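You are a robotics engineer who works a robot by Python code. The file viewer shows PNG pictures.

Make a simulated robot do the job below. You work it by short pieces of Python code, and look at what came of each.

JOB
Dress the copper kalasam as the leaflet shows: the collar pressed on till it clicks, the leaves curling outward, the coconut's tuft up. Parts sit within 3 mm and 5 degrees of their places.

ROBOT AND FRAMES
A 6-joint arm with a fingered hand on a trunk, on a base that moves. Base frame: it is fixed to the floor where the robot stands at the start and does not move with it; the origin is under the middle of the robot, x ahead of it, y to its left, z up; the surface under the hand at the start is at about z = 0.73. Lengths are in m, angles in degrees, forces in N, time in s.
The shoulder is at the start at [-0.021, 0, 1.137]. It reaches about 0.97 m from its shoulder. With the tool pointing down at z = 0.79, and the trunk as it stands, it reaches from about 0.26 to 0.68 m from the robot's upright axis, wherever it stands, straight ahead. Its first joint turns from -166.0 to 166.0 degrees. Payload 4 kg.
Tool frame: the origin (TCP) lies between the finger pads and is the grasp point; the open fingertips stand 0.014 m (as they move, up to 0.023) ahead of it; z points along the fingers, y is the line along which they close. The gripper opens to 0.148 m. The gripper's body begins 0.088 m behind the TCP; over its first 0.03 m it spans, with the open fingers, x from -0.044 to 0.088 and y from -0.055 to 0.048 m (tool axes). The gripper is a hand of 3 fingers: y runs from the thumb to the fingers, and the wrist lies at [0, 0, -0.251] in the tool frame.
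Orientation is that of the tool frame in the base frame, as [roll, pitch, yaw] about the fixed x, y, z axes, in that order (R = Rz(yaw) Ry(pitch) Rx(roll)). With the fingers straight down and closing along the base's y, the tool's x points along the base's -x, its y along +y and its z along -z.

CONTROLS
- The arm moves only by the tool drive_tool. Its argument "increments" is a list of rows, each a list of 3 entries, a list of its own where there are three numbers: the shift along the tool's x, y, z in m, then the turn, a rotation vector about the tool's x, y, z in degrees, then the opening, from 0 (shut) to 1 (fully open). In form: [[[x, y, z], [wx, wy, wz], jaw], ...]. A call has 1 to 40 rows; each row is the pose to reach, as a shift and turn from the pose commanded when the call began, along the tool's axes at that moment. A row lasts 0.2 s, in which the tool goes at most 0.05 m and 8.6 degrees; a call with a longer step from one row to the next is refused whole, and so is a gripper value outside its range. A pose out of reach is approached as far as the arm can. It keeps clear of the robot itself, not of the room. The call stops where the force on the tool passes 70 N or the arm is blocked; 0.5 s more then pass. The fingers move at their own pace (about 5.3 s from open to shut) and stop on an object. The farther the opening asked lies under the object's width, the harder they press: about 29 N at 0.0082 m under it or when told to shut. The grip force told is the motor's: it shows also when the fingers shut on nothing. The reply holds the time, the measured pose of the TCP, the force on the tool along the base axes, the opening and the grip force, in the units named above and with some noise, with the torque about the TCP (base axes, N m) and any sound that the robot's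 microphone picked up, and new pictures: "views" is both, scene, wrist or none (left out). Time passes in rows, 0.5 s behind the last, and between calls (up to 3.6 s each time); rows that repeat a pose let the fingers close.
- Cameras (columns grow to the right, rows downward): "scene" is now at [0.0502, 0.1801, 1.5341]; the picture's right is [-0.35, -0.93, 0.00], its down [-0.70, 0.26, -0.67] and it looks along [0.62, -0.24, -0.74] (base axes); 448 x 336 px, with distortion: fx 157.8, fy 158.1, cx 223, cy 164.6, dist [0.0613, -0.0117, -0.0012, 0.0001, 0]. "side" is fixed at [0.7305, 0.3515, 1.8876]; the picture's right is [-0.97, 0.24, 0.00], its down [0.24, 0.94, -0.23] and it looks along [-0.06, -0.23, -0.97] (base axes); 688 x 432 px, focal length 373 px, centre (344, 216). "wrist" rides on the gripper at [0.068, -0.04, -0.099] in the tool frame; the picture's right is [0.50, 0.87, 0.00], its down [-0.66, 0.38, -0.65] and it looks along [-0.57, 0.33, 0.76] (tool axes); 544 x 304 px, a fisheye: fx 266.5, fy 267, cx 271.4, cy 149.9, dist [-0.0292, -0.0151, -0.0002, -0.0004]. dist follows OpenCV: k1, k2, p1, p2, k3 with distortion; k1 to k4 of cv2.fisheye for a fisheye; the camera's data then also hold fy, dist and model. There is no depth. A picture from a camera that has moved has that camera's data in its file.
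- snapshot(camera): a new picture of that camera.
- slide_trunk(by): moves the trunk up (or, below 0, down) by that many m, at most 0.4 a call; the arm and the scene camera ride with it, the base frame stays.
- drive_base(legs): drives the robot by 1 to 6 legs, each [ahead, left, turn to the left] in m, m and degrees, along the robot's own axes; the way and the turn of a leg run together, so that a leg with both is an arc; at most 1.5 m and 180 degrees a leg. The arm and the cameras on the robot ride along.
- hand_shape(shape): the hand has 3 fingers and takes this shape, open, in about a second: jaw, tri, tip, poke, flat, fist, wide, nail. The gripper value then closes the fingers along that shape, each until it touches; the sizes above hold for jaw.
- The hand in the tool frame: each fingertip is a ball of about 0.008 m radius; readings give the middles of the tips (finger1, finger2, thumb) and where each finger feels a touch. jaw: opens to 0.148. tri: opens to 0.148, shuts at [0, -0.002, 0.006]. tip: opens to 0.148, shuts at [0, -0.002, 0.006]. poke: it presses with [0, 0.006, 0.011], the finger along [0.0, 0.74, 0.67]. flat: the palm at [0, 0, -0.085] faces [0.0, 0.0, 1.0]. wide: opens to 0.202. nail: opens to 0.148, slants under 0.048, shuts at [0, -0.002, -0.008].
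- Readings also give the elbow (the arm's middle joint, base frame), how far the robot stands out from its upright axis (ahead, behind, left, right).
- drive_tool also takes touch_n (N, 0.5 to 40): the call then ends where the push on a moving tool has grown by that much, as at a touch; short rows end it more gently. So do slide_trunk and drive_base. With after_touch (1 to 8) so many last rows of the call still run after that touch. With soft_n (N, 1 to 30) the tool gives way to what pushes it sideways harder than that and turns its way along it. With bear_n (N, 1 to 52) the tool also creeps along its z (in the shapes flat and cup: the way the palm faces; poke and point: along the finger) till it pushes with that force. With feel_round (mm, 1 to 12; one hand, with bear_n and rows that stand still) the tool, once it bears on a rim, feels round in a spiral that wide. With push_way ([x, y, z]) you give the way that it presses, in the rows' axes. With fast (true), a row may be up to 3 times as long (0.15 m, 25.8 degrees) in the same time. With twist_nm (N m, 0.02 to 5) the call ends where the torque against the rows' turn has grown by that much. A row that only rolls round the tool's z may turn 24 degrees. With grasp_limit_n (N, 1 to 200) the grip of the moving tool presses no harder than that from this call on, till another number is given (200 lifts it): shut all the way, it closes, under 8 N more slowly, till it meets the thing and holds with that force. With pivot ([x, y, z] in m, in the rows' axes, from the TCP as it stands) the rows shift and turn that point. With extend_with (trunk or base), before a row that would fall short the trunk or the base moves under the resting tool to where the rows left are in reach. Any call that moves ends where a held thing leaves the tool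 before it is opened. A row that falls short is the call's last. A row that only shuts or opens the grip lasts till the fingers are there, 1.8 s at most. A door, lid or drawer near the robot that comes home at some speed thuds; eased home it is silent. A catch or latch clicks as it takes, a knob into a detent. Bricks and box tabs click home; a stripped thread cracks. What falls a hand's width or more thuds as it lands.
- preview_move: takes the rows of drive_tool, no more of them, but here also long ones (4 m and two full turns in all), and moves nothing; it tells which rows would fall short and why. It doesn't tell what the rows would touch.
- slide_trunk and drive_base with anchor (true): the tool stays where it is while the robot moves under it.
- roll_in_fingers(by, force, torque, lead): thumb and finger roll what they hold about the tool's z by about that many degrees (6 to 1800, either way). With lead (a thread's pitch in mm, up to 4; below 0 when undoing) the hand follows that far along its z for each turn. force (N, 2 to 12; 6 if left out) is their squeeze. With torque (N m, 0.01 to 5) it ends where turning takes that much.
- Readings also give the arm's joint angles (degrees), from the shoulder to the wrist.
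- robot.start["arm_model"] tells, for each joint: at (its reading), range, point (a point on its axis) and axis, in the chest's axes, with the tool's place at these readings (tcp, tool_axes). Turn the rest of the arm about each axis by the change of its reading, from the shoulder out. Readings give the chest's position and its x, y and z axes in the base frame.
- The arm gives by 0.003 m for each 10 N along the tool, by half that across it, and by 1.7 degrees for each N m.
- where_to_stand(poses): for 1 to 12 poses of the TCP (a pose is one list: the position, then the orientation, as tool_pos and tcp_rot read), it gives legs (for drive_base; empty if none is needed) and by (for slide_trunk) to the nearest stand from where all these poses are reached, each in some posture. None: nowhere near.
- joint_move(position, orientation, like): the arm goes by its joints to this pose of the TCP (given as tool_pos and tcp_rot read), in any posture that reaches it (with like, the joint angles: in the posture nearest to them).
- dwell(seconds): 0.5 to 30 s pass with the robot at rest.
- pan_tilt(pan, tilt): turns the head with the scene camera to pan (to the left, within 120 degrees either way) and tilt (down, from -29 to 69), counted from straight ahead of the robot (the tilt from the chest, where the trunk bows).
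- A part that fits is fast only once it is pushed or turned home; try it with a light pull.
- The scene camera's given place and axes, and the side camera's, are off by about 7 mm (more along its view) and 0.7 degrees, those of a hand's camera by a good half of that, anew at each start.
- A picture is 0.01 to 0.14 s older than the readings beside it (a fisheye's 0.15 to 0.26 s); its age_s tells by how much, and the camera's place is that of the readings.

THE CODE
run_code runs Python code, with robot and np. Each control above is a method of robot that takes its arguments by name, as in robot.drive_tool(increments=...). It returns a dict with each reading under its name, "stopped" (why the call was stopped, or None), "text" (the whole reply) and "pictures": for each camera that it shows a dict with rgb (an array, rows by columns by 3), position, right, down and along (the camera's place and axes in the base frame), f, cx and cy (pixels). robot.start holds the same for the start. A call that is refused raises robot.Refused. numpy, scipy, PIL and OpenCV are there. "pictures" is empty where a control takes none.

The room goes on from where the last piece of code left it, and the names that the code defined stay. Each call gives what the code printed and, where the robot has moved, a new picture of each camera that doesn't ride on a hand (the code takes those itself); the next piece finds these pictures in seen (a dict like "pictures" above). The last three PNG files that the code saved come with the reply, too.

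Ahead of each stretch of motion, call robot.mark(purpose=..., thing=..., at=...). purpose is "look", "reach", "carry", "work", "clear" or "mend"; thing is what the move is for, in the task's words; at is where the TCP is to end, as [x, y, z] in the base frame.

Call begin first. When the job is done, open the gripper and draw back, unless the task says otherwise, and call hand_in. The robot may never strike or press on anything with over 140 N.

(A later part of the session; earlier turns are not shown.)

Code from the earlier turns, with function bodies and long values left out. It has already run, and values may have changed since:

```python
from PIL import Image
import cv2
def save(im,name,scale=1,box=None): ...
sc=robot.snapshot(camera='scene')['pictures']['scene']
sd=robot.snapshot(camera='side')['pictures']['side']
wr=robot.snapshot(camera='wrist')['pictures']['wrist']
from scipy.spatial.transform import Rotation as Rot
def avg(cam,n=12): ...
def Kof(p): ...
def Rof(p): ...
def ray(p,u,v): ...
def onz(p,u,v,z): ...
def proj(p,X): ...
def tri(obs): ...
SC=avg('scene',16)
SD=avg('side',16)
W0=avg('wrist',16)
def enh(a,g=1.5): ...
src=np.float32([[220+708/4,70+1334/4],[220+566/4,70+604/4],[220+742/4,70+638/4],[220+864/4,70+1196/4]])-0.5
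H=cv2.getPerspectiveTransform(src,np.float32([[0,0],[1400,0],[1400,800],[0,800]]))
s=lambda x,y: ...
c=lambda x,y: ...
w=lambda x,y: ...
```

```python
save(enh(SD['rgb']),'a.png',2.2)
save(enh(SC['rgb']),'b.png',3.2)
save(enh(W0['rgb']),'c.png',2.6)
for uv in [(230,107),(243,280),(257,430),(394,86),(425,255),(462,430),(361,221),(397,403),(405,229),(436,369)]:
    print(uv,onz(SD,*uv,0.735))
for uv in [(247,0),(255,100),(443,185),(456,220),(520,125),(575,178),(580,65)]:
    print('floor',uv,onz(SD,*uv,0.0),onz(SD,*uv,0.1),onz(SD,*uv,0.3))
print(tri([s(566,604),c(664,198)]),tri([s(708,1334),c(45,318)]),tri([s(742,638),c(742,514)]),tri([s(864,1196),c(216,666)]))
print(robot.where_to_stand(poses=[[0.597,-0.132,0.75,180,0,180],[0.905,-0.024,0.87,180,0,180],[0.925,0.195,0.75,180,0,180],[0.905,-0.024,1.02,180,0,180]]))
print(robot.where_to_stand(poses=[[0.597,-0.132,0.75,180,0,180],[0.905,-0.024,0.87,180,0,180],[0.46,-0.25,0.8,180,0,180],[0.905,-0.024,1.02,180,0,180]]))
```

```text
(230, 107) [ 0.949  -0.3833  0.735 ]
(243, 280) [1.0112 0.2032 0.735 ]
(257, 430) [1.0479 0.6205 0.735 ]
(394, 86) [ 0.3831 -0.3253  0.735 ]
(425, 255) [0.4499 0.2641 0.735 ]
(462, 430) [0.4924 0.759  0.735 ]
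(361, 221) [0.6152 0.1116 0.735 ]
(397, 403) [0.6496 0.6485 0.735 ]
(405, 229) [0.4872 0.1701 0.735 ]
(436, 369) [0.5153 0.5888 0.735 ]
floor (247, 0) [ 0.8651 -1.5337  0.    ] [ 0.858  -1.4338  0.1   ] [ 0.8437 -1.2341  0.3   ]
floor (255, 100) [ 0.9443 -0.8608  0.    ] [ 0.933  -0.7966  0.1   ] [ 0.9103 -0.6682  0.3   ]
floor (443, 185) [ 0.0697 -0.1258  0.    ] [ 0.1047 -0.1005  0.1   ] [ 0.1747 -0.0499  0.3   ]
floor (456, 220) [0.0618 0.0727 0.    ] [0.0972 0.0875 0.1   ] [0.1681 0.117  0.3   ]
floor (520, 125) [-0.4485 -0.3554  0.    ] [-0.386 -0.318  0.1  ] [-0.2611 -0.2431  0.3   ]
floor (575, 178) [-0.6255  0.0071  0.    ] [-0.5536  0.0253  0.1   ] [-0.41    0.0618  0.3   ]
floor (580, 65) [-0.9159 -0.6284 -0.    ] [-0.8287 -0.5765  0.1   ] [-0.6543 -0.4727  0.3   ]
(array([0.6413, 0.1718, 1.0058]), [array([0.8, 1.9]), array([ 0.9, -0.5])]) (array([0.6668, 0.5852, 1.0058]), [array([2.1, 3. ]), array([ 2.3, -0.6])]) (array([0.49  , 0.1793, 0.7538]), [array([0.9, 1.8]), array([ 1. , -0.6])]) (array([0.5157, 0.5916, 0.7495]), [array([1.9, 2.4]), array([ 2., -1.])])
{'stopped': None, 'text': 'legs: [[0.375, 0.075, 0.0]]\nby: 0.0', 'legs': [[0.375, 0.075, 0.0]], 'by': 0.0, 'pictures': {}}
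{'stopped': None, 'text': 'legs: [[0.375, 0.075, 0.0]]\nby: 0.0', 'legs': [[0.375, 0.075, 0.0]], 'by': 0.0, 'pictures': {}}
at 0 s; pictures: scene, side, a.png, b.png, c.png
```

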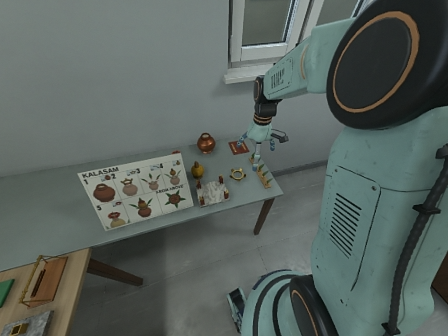

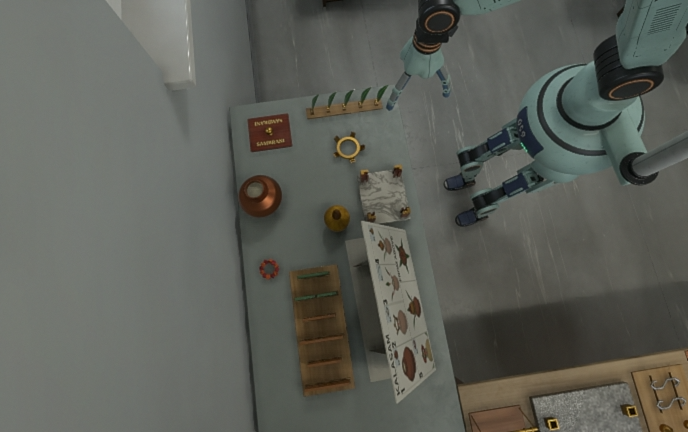

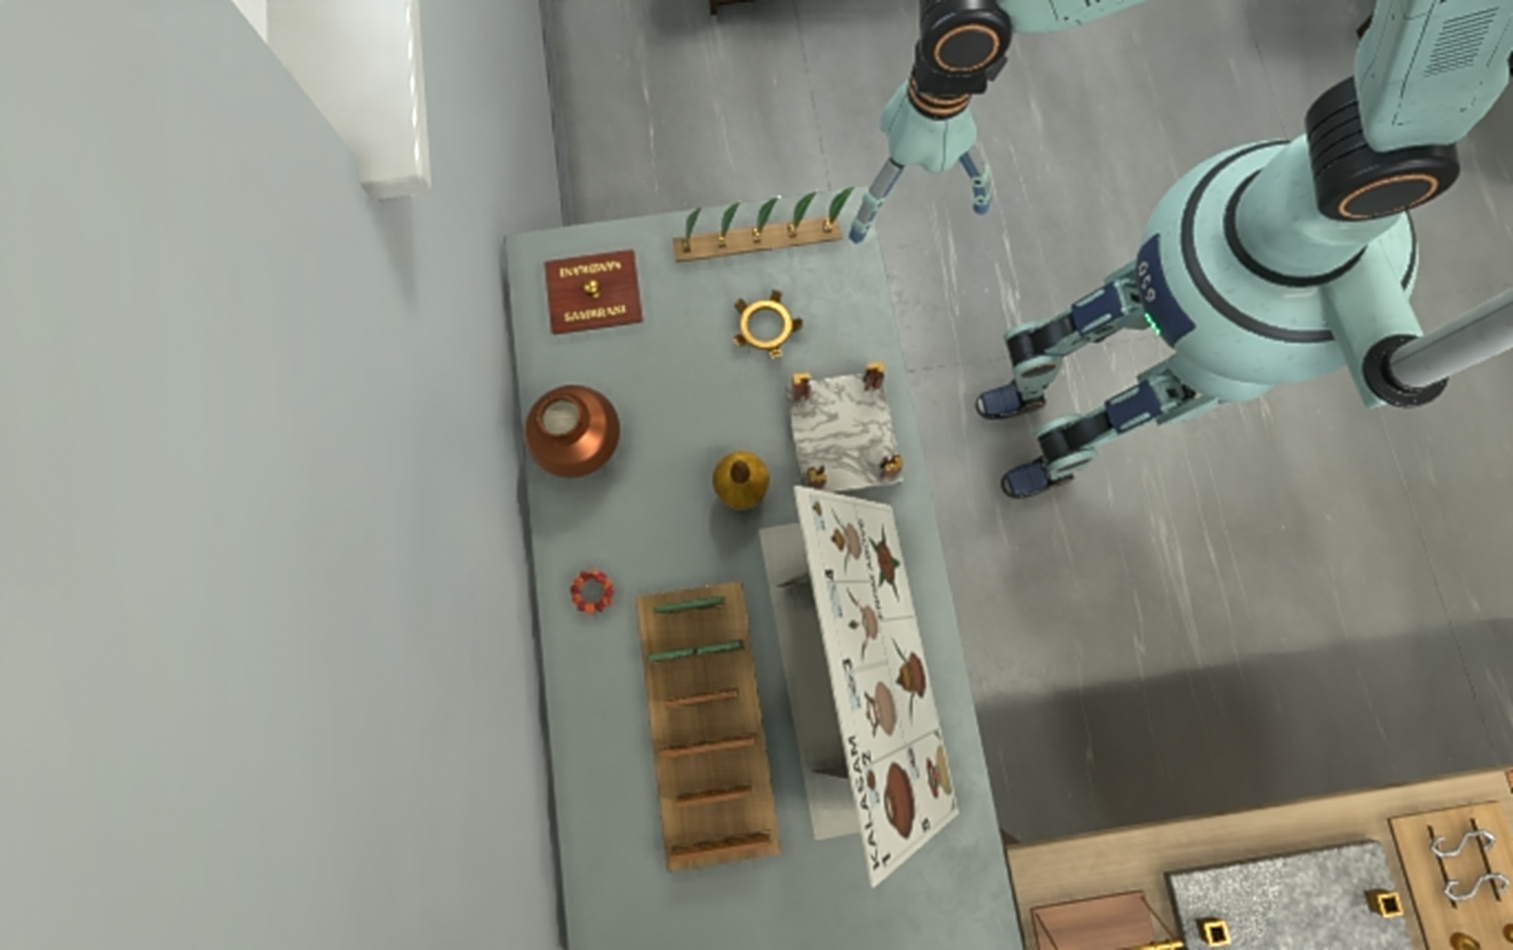

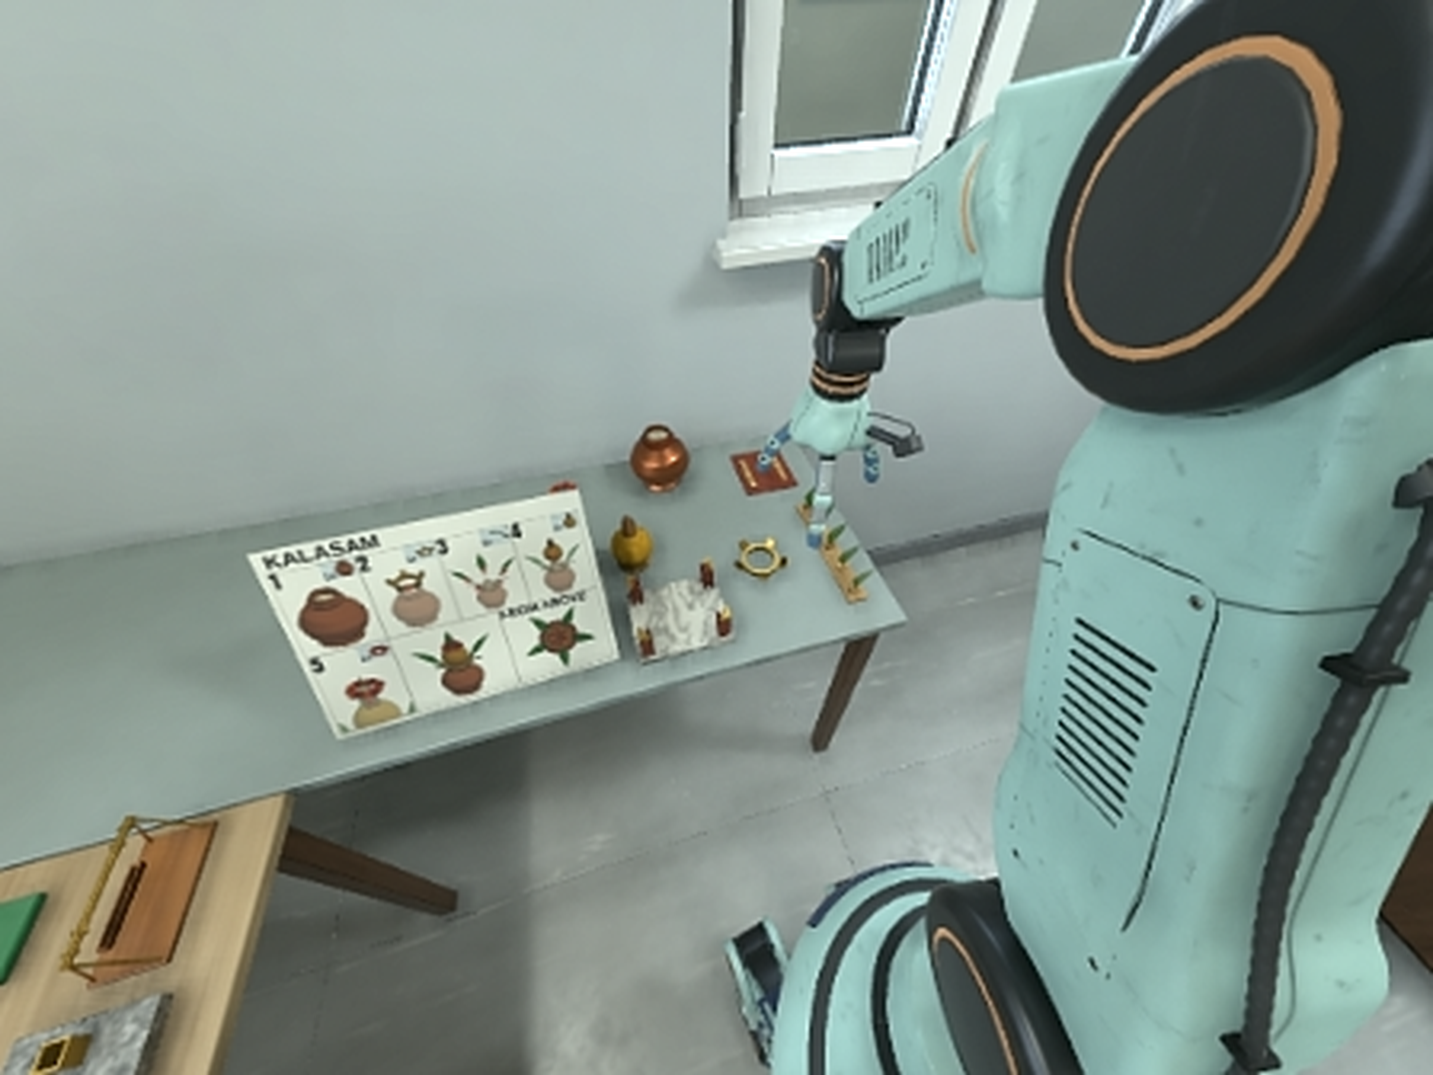

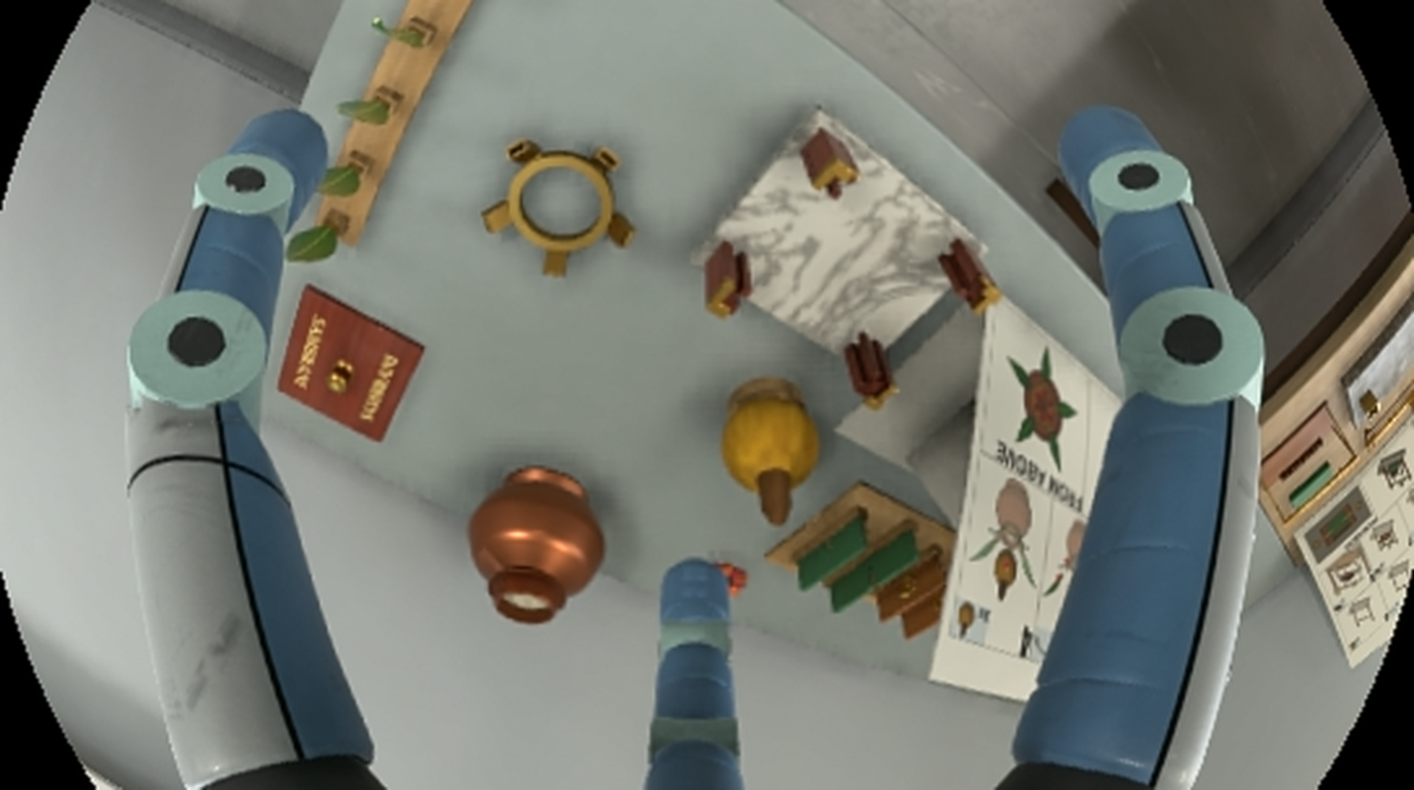

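```python
r=robot.snapshot(camera='wrist'); print(r.keys(), r['text'])
P=[robot.snapshot(camera='wrist')['pictures']['wrist'] for _ in range(6)]
for p in P: print(p['position'],p['along'],p['right'],p['age_s'])
print(np.std([p['rgb'].astype(float) for p in P],axis=0).mean())
s2=lambda x,y:(SD,295+x/12-.5,75+y/12-.5)
C=onz(*s2(640,866),0.748)
print('outer',[np.linalg.norm(onz(*s2(*q),0.748)-C) for q in [(500,866),(782,866),(640,735),(640,1000)]])
print('inner',[np.linalg.norm(onz(*s2(*q),0.748)-C) for q in [(540,866),(742,866),(640,772),(640,962)]])
Cw=onz(*w(628,392),0.748);print(C,Cw)
for q in [(546,290),(722,305),(757,458),(616,524),(486,427)]:
    d=onz(*w(*q),0.76)-Cw; print(np.degrees(np.arctan2(d[1],d[0])),np.hypot(*d[:2]))
for q in [(695,1030),(828,865),(700,690),(485,750),(478,962)]:
    d=onz(*s2(*q),0.76)-C; print(np.degrees(np.arctan2(d[1],d[0])),np.hypot(*d[:2]))
```

```text
dict_keys(['stopped', 'text', 'taken', 'pictures']) taken
[ 0.374  -0.1483  1.1744] [ 0.5648  0.3263 -0.758 ] [-0.4997  0.8663  0.0007] 0.196
[ 0.374  -0.1483  1.1744] [ 0.5648  0.3263 -0.758 ] [-0.4997  0.8663  0.0007] 0.196
[ 0.374  -0.1483  1.1744] [ 0.5648  0.3263 -0.758 ] [-0.4997  0.8663  0.0007] 0.196
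[ 0.374  -0.1483  1.1744] [ 0.5648  0.3263 -0.758 ] [-0.4997  0.8663  0.0007] 0.196
[ 0.374  -0.1483  1.1744] [ 0.5648  0.3263 -0.758 ] [-0.4997  0.8663  0.0007] 0.196
[ 0.374  -0.1483  1.1744] [ 0.5648  0.3263 -0.758 ] [-0.4997  0.8663  0.0007] 0.196
3.083229523353903
outer [np.float64(0.03837253966187021), np.float64(0.03892071879989711), np.float64(0.03894237434470934), np.float64(0.03924551943511005)]
inner [np.float64(0.027408956901335907), np.float64(0.02795713603936267), np.float64(0.02788498425429392), np.float64(0.028175900381058706)]
[ 0.5953 -0.1387  0.748 ] [ 0.5958 -0.1354  0.748 ]
-124.57160673711637 0.050570762140362734
164.15647303207388 0.05282639935782083
94.65943767429768 0.05125502398204445
20.834150425750064 0.0484888751528721
-54.07736727582848 0.051383643757453086
91.39747167667736 0.05476366779238949
160.32352539583516 0.05110823490254003
-123.42997123510855 0.0493605169856464
-48.144536921712664 0.05119148516465189
23.13358936875812 0.05505872280011282
at 0 s; pictures: none, as the robot has not moved
```

```python
from scipy.spatial.transform import Slerp
from scipy.interpolate import CubicSpline, PchipInterpolator
def Rm(e): return Rot.from_euler('xyz',e,degrees=True).as_matrix()
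def eul(R): return Rot.from_matrix(R).as_euler('xyz',degrees=True)
def rv(v): return Rot.from_rotvec(np.radians(v)).as_matrix()
def Rz(a): return rv([0,0,a])
def az(a): return np.array([np.cos(np.radians(a)),np.sin(np.radians(a)),0])
Z=np.array([0,0,1.])
def Rdown(thumb_az):
    y=-az(thumb_az); z=-Z; return np.array([np.cross(y,z),y,z]).T
class S: pass
S.r=robot.start; S.p=np.array(S.r['tool_pos']); S.R=Rm(S.r['tcp_rot']); S.jaw=1.0
LOG=[]
def show(r,keys=('t','stopped','tool_pos','tcp_rot','contact_force','wrist_torque','grip_width','grip_force','fingertips','joint angles')):
    print(r['text'])
def sync(r=None):
    r=r or S.r; S.r=r; S.p=np.array(r['tool_pos']); S.R=Rm(r['tcp_rot'])
def torows(poses):
    return [[list(map(float,S.R.T@(p-S.p))),list(map(float,np.degrees(Rot.from_matrix(S.R.T@R).as_rotvec()))),float(np.clip(j,0,1))] for p,R,j in poses]
def path(wps,v=0.035,wv=7.0,blend=0.25,n=None):
    # wps: list of (p,R,jaw); corner-rounded, eased
    P=[S.p];Rs=[S.R];J=[S.jaw]
    for p,R,j in wps:
        P.append(np.array(P[-1] if p is None else p,float));Rs.append(Rs[-1] if R is None else R);J.append(J[-1] if j is None else j)
    L=[max(np.linalg.norm(P[i+1]-P[i])/v,np.degrees(Rot.from_matrix(Rs[i].T@Rs[i+1]).magnitude())/wv,1e-3) for i in range(len(P)-1)]
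    T=np.r_[0,np.cumsum(L)]; sl=Slerp(T,Rot.from_matrix(Rs)); P=np.array(P)
    n=n or max(int(np.ceil(T[-1]+1.2)),2)
    wgt=np.ones(n)
    if n>=3: wgt[0]=.5;wgt[-1]=.4
    ts=np.cumsum(wgt)/wgt.sum()*T[-1]
    out=[]
    for t in ts:
        t=min(t,T[-1]); h=min(t,T[-1]-t,blend*4,0.6*min(L))
        tt=np.clip(t+np.linspace(-h,h,9),0,T[-1])
        out.append((np.array([np.interp(tt,T,P[:,k]).mean() for k in range(3)]),sl(tt).mean().as_matrix(),np.interp(t,T,J)))
    return out
def run(poses,quiet=False,**kw):
    r=robot.drive_tool(increments=torows(poses),**kw); S.r=r; LOG.append(r)
    S.p,S.R,S.jaw=np.array(poses[-1][0]),poses[-1][1],poses[-1][2]
    if not quiet: print(r['text'])
    err=np.array(r['tool_pos'])-S.p
    print('meas-cmd mm',np.round(err*1e3,1),'rot',np.round(np.degrees(Rot.from_matrix(Rm(r['tcp_rot'])@S.R.T).as_rotvec()),2))
    if r['stopped'] or 'bear_n' in kw or 'soft_n' in kw: sync(r); print('synced; stopped:',r['stopped'])
    return r
def prev(poses): print(robot.preview_move(increments=torows(poses))['text'])
WV={'w0':W0}; W0['r']=robot.start
def wshot(name,n=10):
    p=avg('wrist',n); p['r']=S.r; p['cmd']=(S.p.copy(),S.R.copy()); WV[name]=p; return p
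ps=path([([0.55,-0.135,0.90],Rdown(164.5),0.85)])
print(len(ps)); prev(ps)
robot.mark(purpose='reach',thing='collar',at=[0.585,-0.133,0.75])
run(ps)
p=wshot('w1'); save(enh(p['rgb']),'a.png',2.8)
```

```text
17
every row is in reach
fingertips at the last pose, as now bent (base frame): [[0.608, -0.077, 0.894], [0.57, -0.214, 0.894], [0.471, -0.112, 0.894]]
t: 3.9
tool_pos: [0.5491, -0.1345, 0.8992]
tcp_rot: [180.0, -0.1, 74.3]
contact_force: [0.1, 0.6, -0.4]
wrist_torque: [0.03, -0.04, -0.03]
grip_width: 0.127
grip_force: 0.1
shape: jaw
fingertips: [[0.062, 0.0351, 0.0064], [-0.0618, 0.0361, 0.006], [-0.0007, -0.072, 0.0053]]
joint angles: [13.4, 41.7, 0.0, 84.3, 2.4, 47.3, 0.7]
elbow: [0.2778, -0.0625, 1.3554]
joints allow a turn about the tool's z of: [170.0, -170.0]
trunk travel left (down, up): [-0.285, 0.031]
robot x, y, heading: [-0.0008, 0.0018, -0.1]
stands out: [0.616, 0.27, 0.356, 0.26]
chest position: [-0.0515, 0.0002, 1.1412]
chest axes: [[0.9928, 0.0, -0.1198], [0.0, 1.0, -0.0001], [0.1198, 0.0001, 0.9928]]
head pan, tilt: [-20.8, 48.1]
meas-cmd mm [-0.9  0.5 -0.8] rot [ 0.1  -0.03 -0.2 ]
at 4 s; pictures: scene, side, a.png
```

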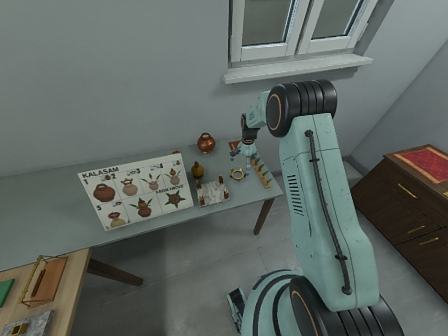

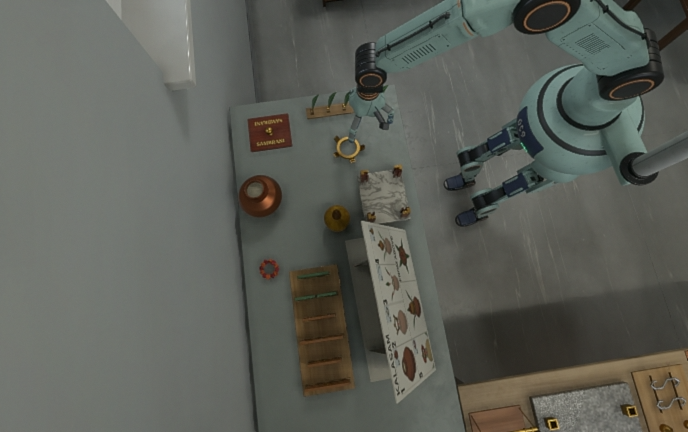

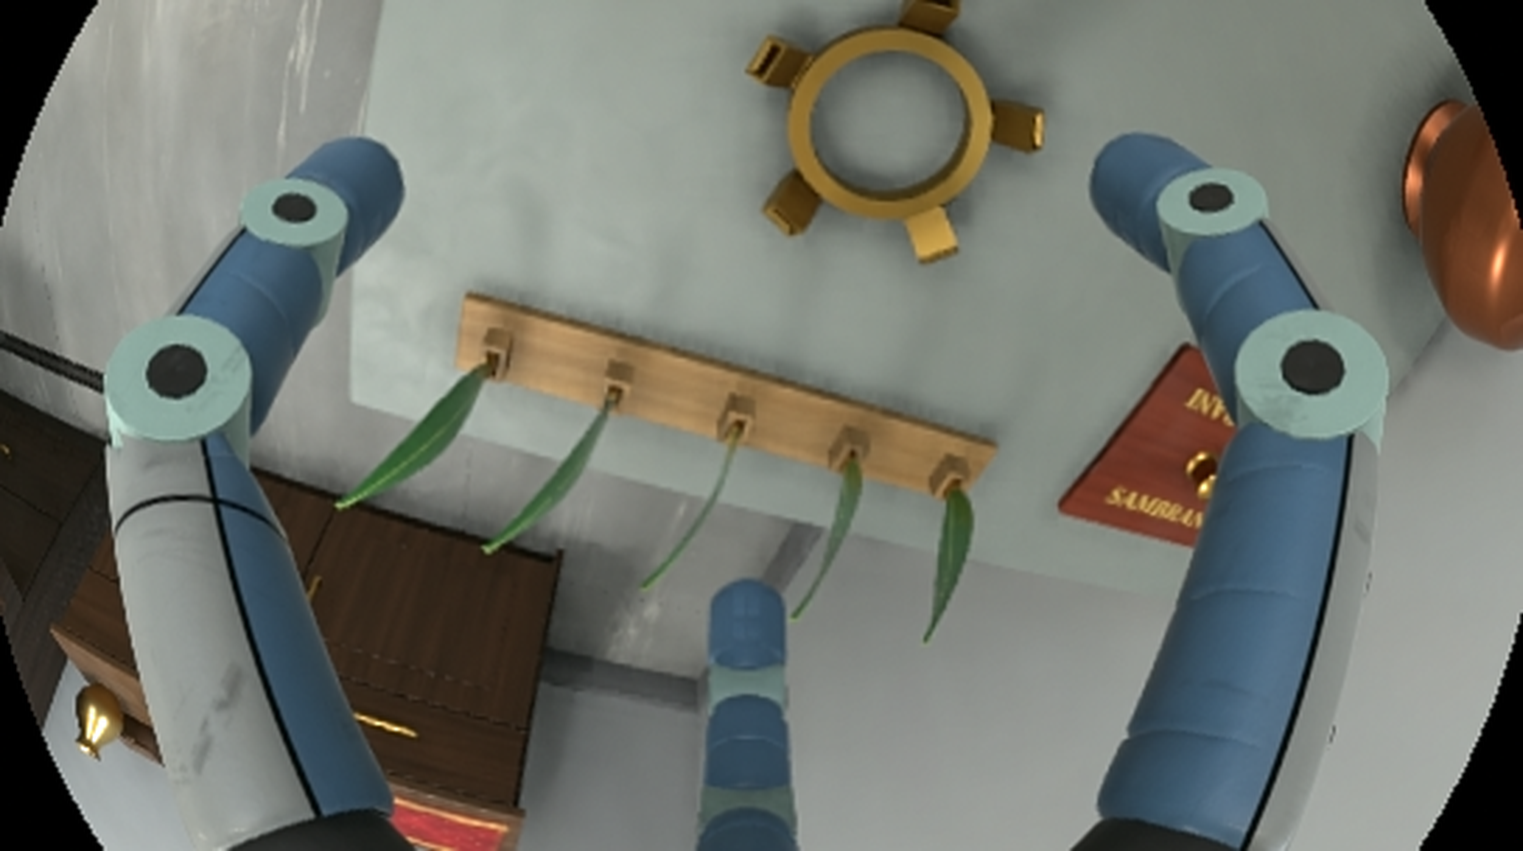

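```python
from PIL import ImageDraw
def zoom(p,name,box,sc,g=1.5,pts=None,lines=None,grid=10,gam=1.0):
    a=np.clip(p['rgb']*g/255,0,1)**gam*255
    I=Image.fromarray(a.astype(np.uint8)).crop(box); I=I.resize((I.width*sc,I.height*sc),Image.BICUBIC)
    d=ImageDraw.Draw(I); T=lambda u,v:((u+.5-box[0])*sc,(v+.5-box[1])*sc)
    if grid:
        for u in range(-(-box[0]//grid)*grid,box[2],grid):
            x,_=T(u,0); d.line([x,0,x,8],fill='yellow'); d.text((x+2,8),str(u),fill='yellow')
        for v in range(-(-box[1]//grid)*grid,box[3],grid):
            _,y=T(0,v); d.line([0,y,8,y],fill='yellow'); d.text((10,y-5),str(v),fill='yellow')
    if pts is not None:
        for u,v in proj(p,pts):
            x,y=T(u,v); d.ellipse([x-2.5,y-2.5,x+2.5,y+2.5],outline='red')
    for L in (lines or []):
        d.line([T(*q) for q in proj(p,L)],fill=(255,0,255),width=1)
    if name: I.save(name)
    return I
zoom(WV['w1'],'a.png',(260,0,380,100),12)
zoom(WV['w1'],'b.png',(110,95,240,220),10)
zoom(WV['w1'],'c.png',(220,125,365,235),10)
```

```text
at 4 s; pictures: a.png, b.png, c.png
```

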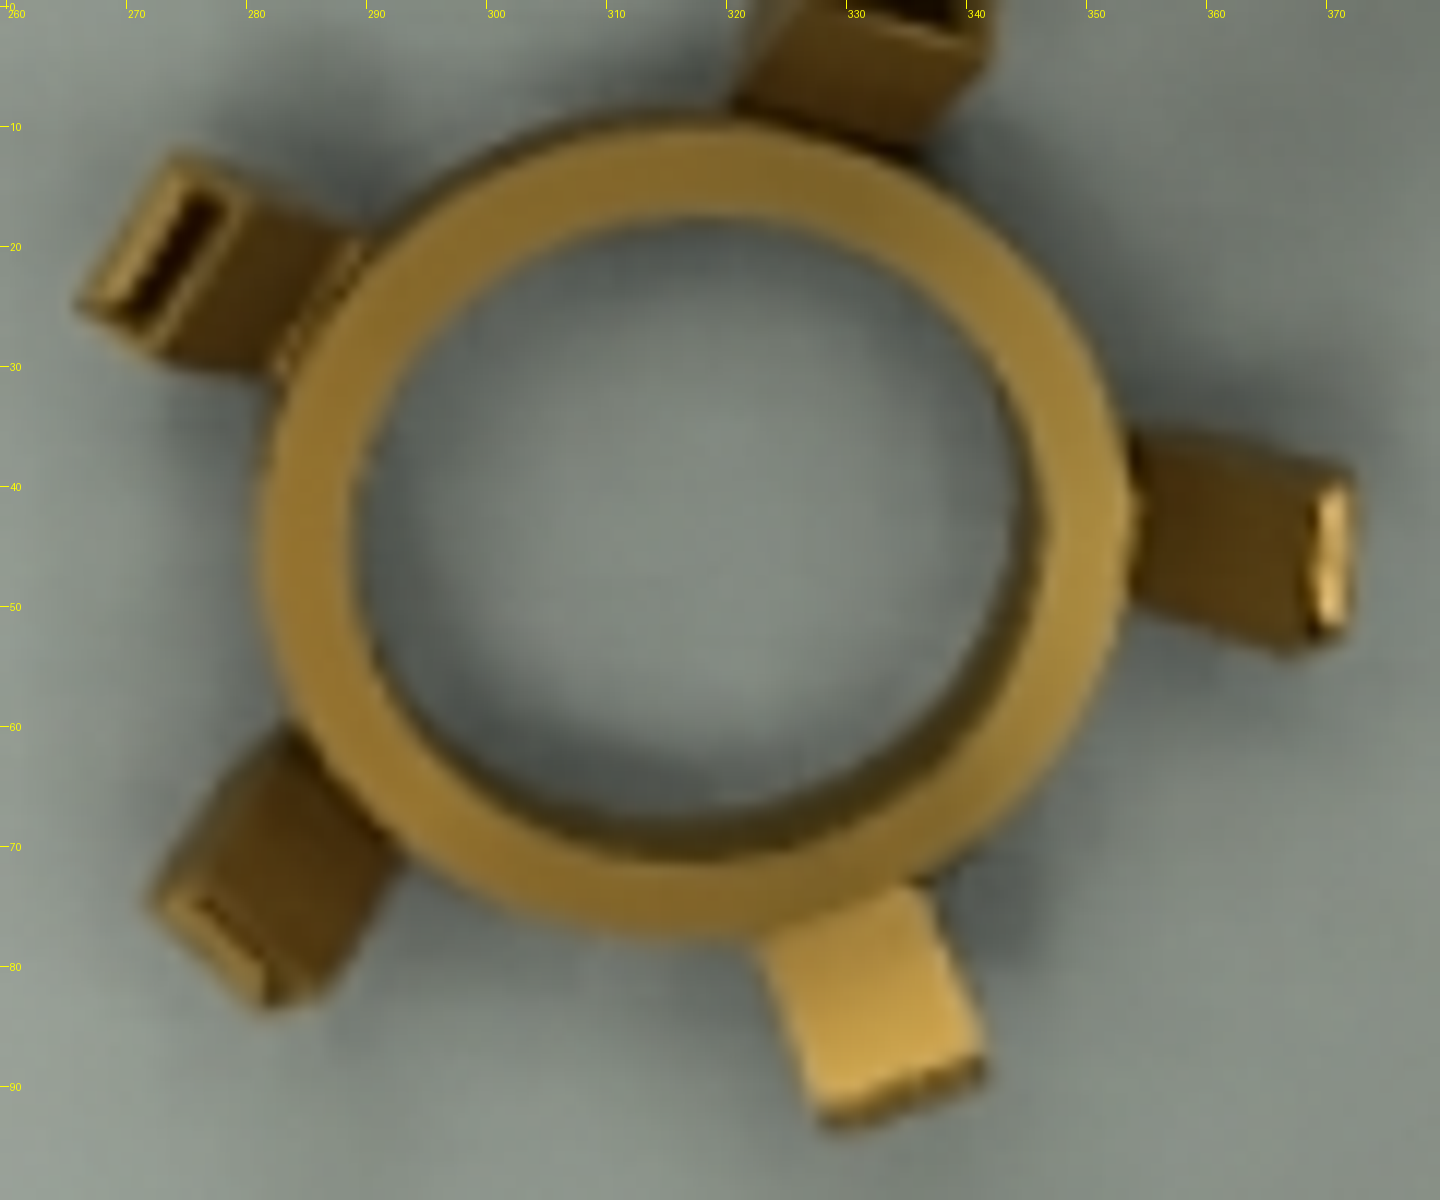

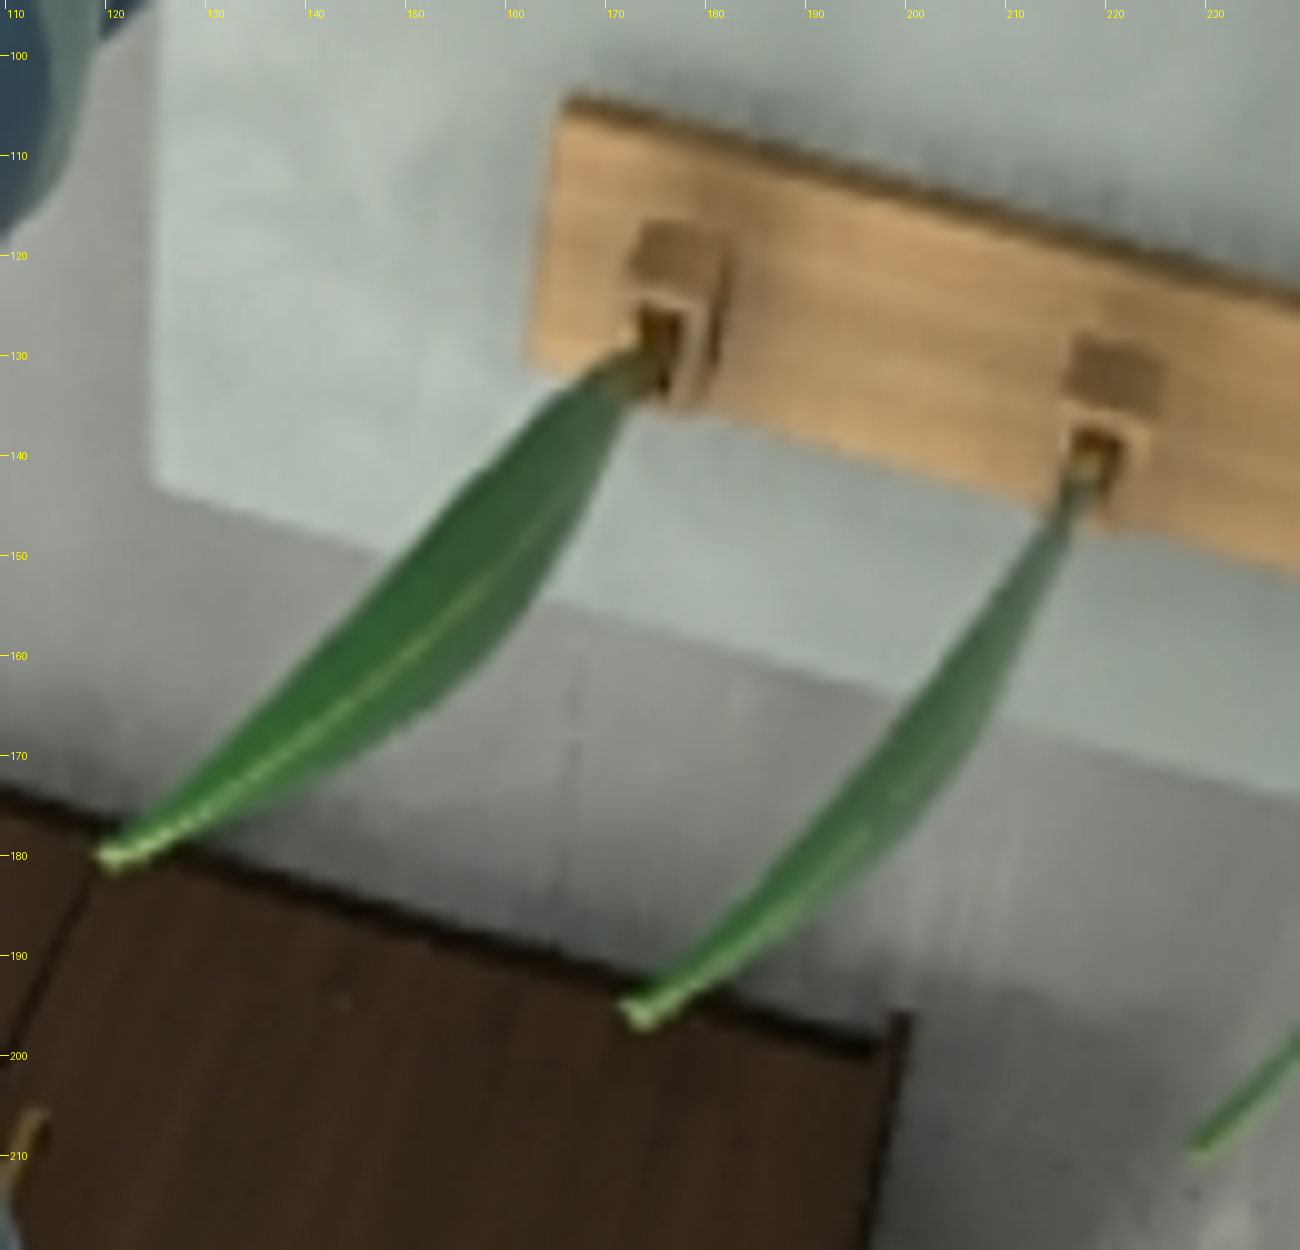

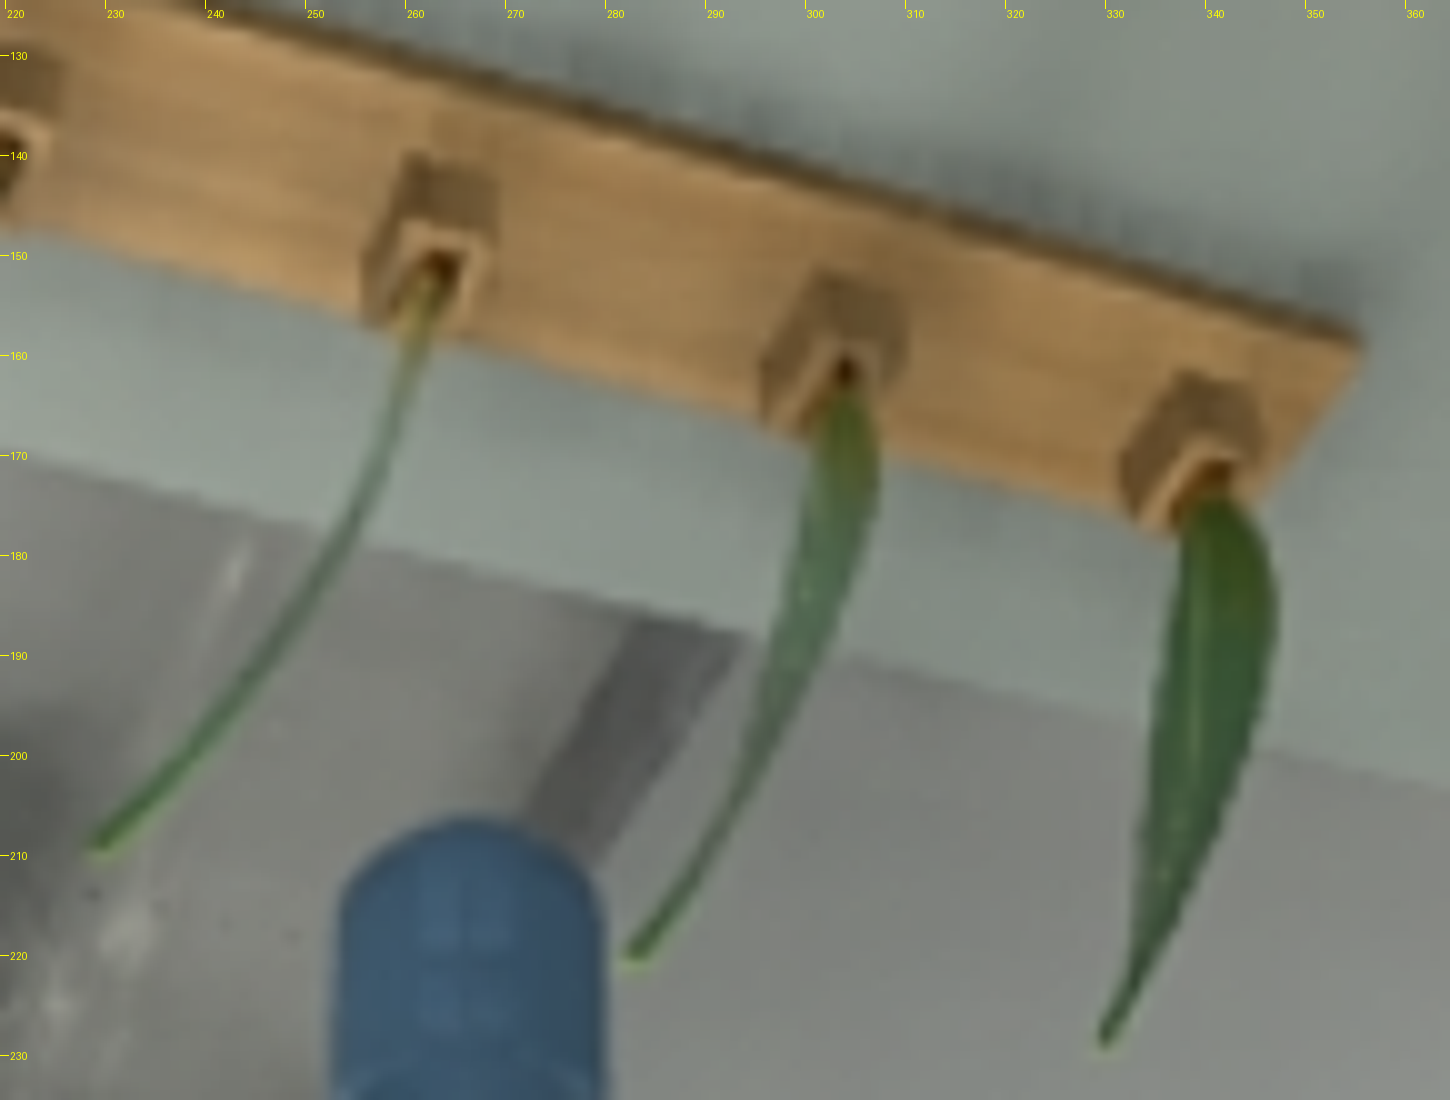

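```python
W1=WV['w1']
print(tri([w(628,392),(W1,317.5,44.2)]))
for a,b in [((102,497),(330,229)),((200,209),(229,209.5)),((272,41),(173.3,196))]:
    print(tri([w(*a),(W1,*b)]))
zoom(W0,'a.png',(175,45,255,115),16)
zoom(W0,'b.png',(100,0,190,115),11)
zoom(W0,'c.png',(170,135,330,250),9)
```

```text
(array([ 0.6027, -0.1319,  0.7269]), [array([ 2.2, -1.1]), array([2.2, 3.7])])
(array([ 0.6593, -0.2889,  0.8391]), [array([ 0.3, -0.6]), array([0.7, 0.6])])
(array([ 0.5443, -0.2754,  0.8424]), [array([ 1.4, -1.4]), array([1.9, 2.1])])
(array([ 0.4884, -0.2686,  0.8449]), [array([ 2.3, -1.7]), array([2.4, 3. ])])
at 4 s; pictures: a.png, b.png, c.png
```

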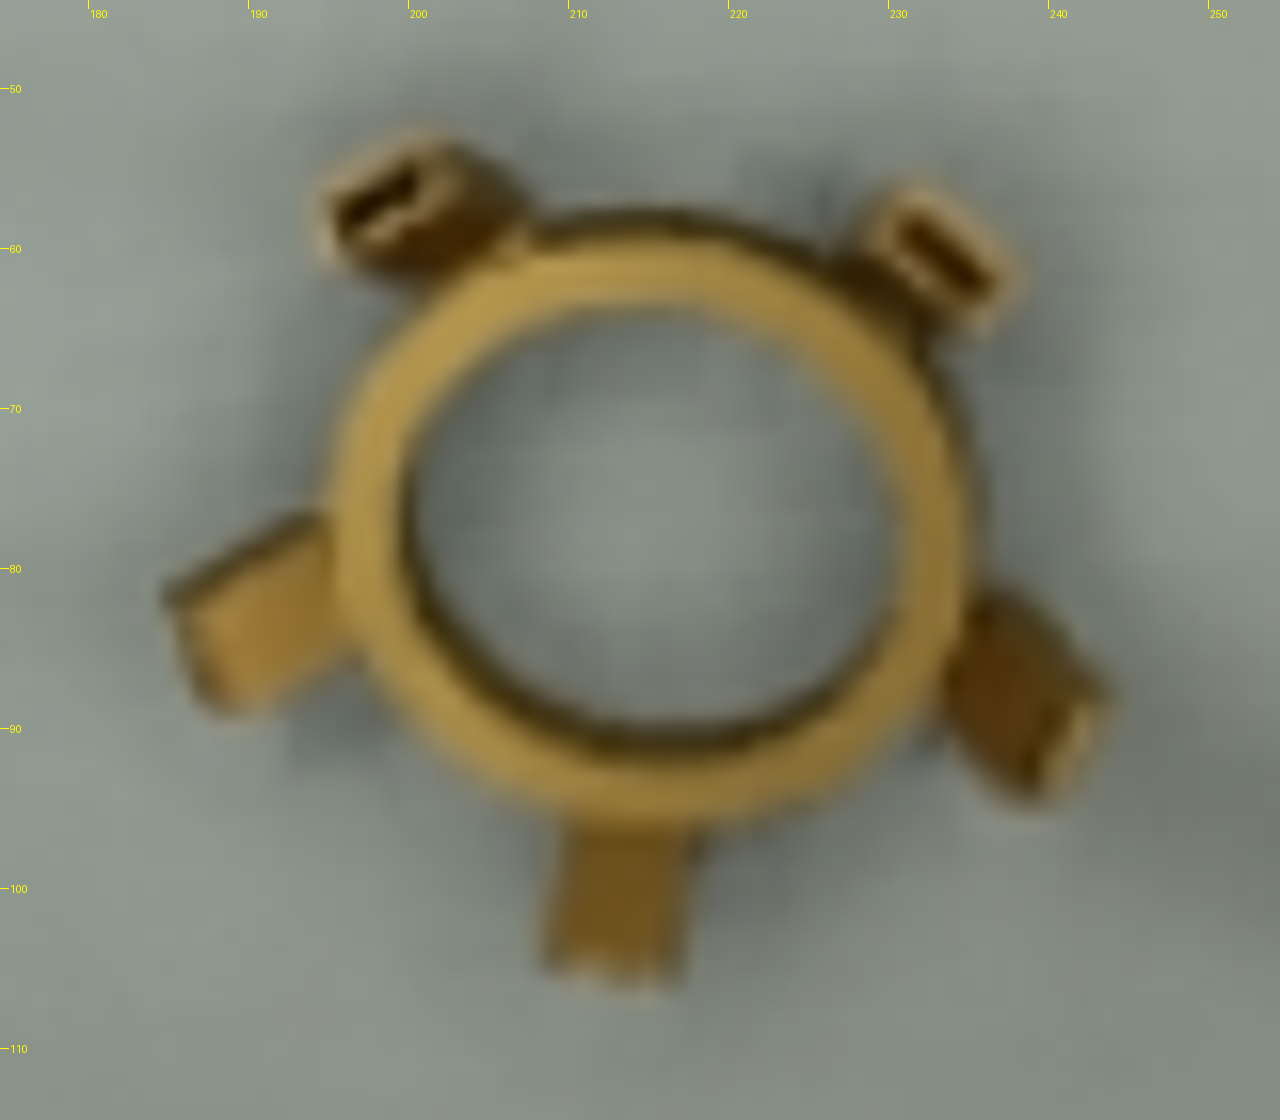

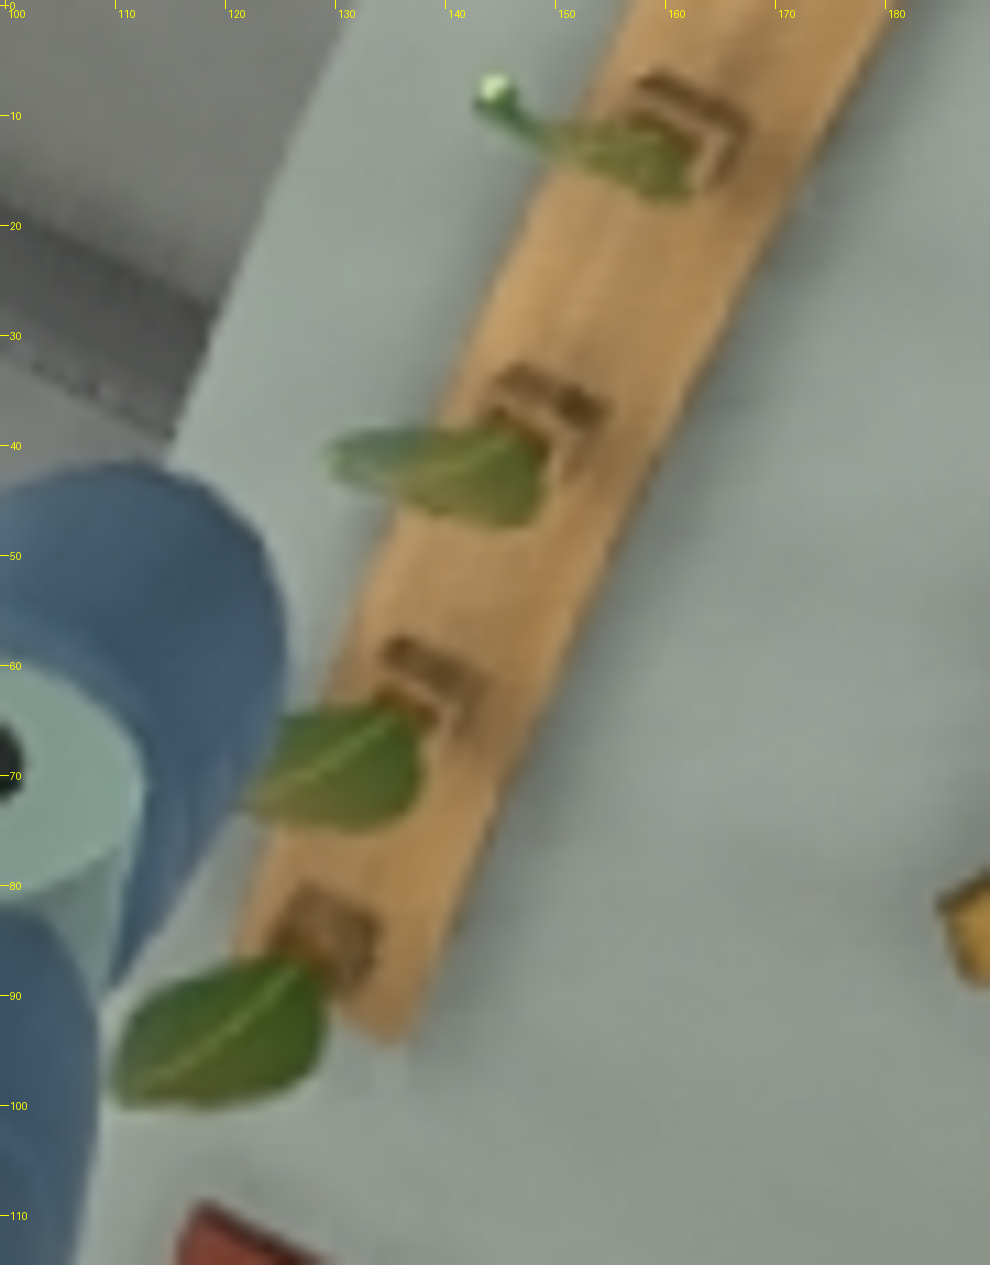

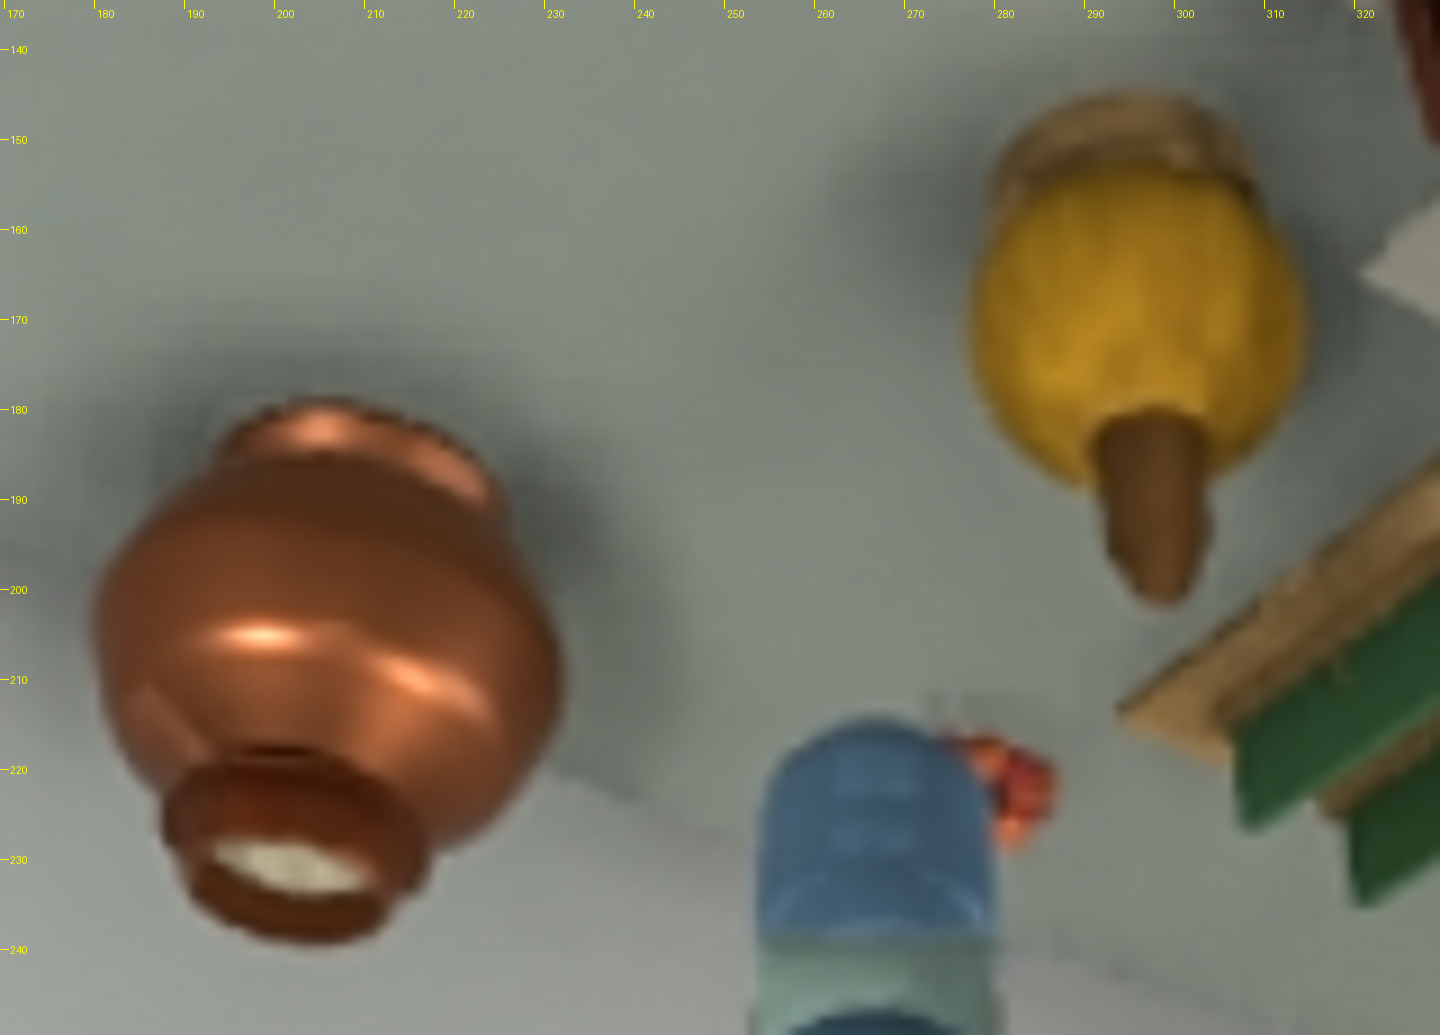

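```python
ps=path([([0.587,-0.131,0.805],Rdown(164.5),0.85)],v=0.03)
run(ps)
W2=wshot('w2'); save(enh(W2['rgb']),'a.png',2.8)
```

```text
t: 5.3
tool_pos: [0.5874, -0.1274, 0.8043]
tcp_rot: [-179.8, 0.0, 74.4]
contact_force: [-0.1, 0.6, -0.5]
wrist_torque: [-0.01, -0.03, 0.02]
grip_width: 0.127
grip_force: 0.0
shape: jaw
fingertips: [[0.062, 0.0351, 0.0064], [-0.0618, 0.0361, 0.006], [-0.0007, -0.072, 0.0053]]
joint angles: [11.9, 56.3, 0.0, 72.1, 2.2, 45.1, 2.2]
elbow: [0.3234, -0.0665, 1.2712]
joints allow a turn about the tool's z of: [170.0, -170.0]
trunk travel left (down, up): [-0.285, 0.031]
robot x, y, heading: [-0.0008, 0.0018, -0.1]
stands out: [0.654, 0.269, 0.355, 0.26]
chest position: [-0.0513, 0.0001, 1.1412]
chest axes: [[0.9928, 0.0, -0.12], [0.0, 1.0, 0.0], [0.12, 0.0, 0.9928]]
head pan, tilt: [-20.8, 48.1]
meas-cmd mm [ 0.4  3.6 -0.7] rot [ 0.05  0.19 -0.1 ]
at 6 s; pictures: scene, side, a.png
```

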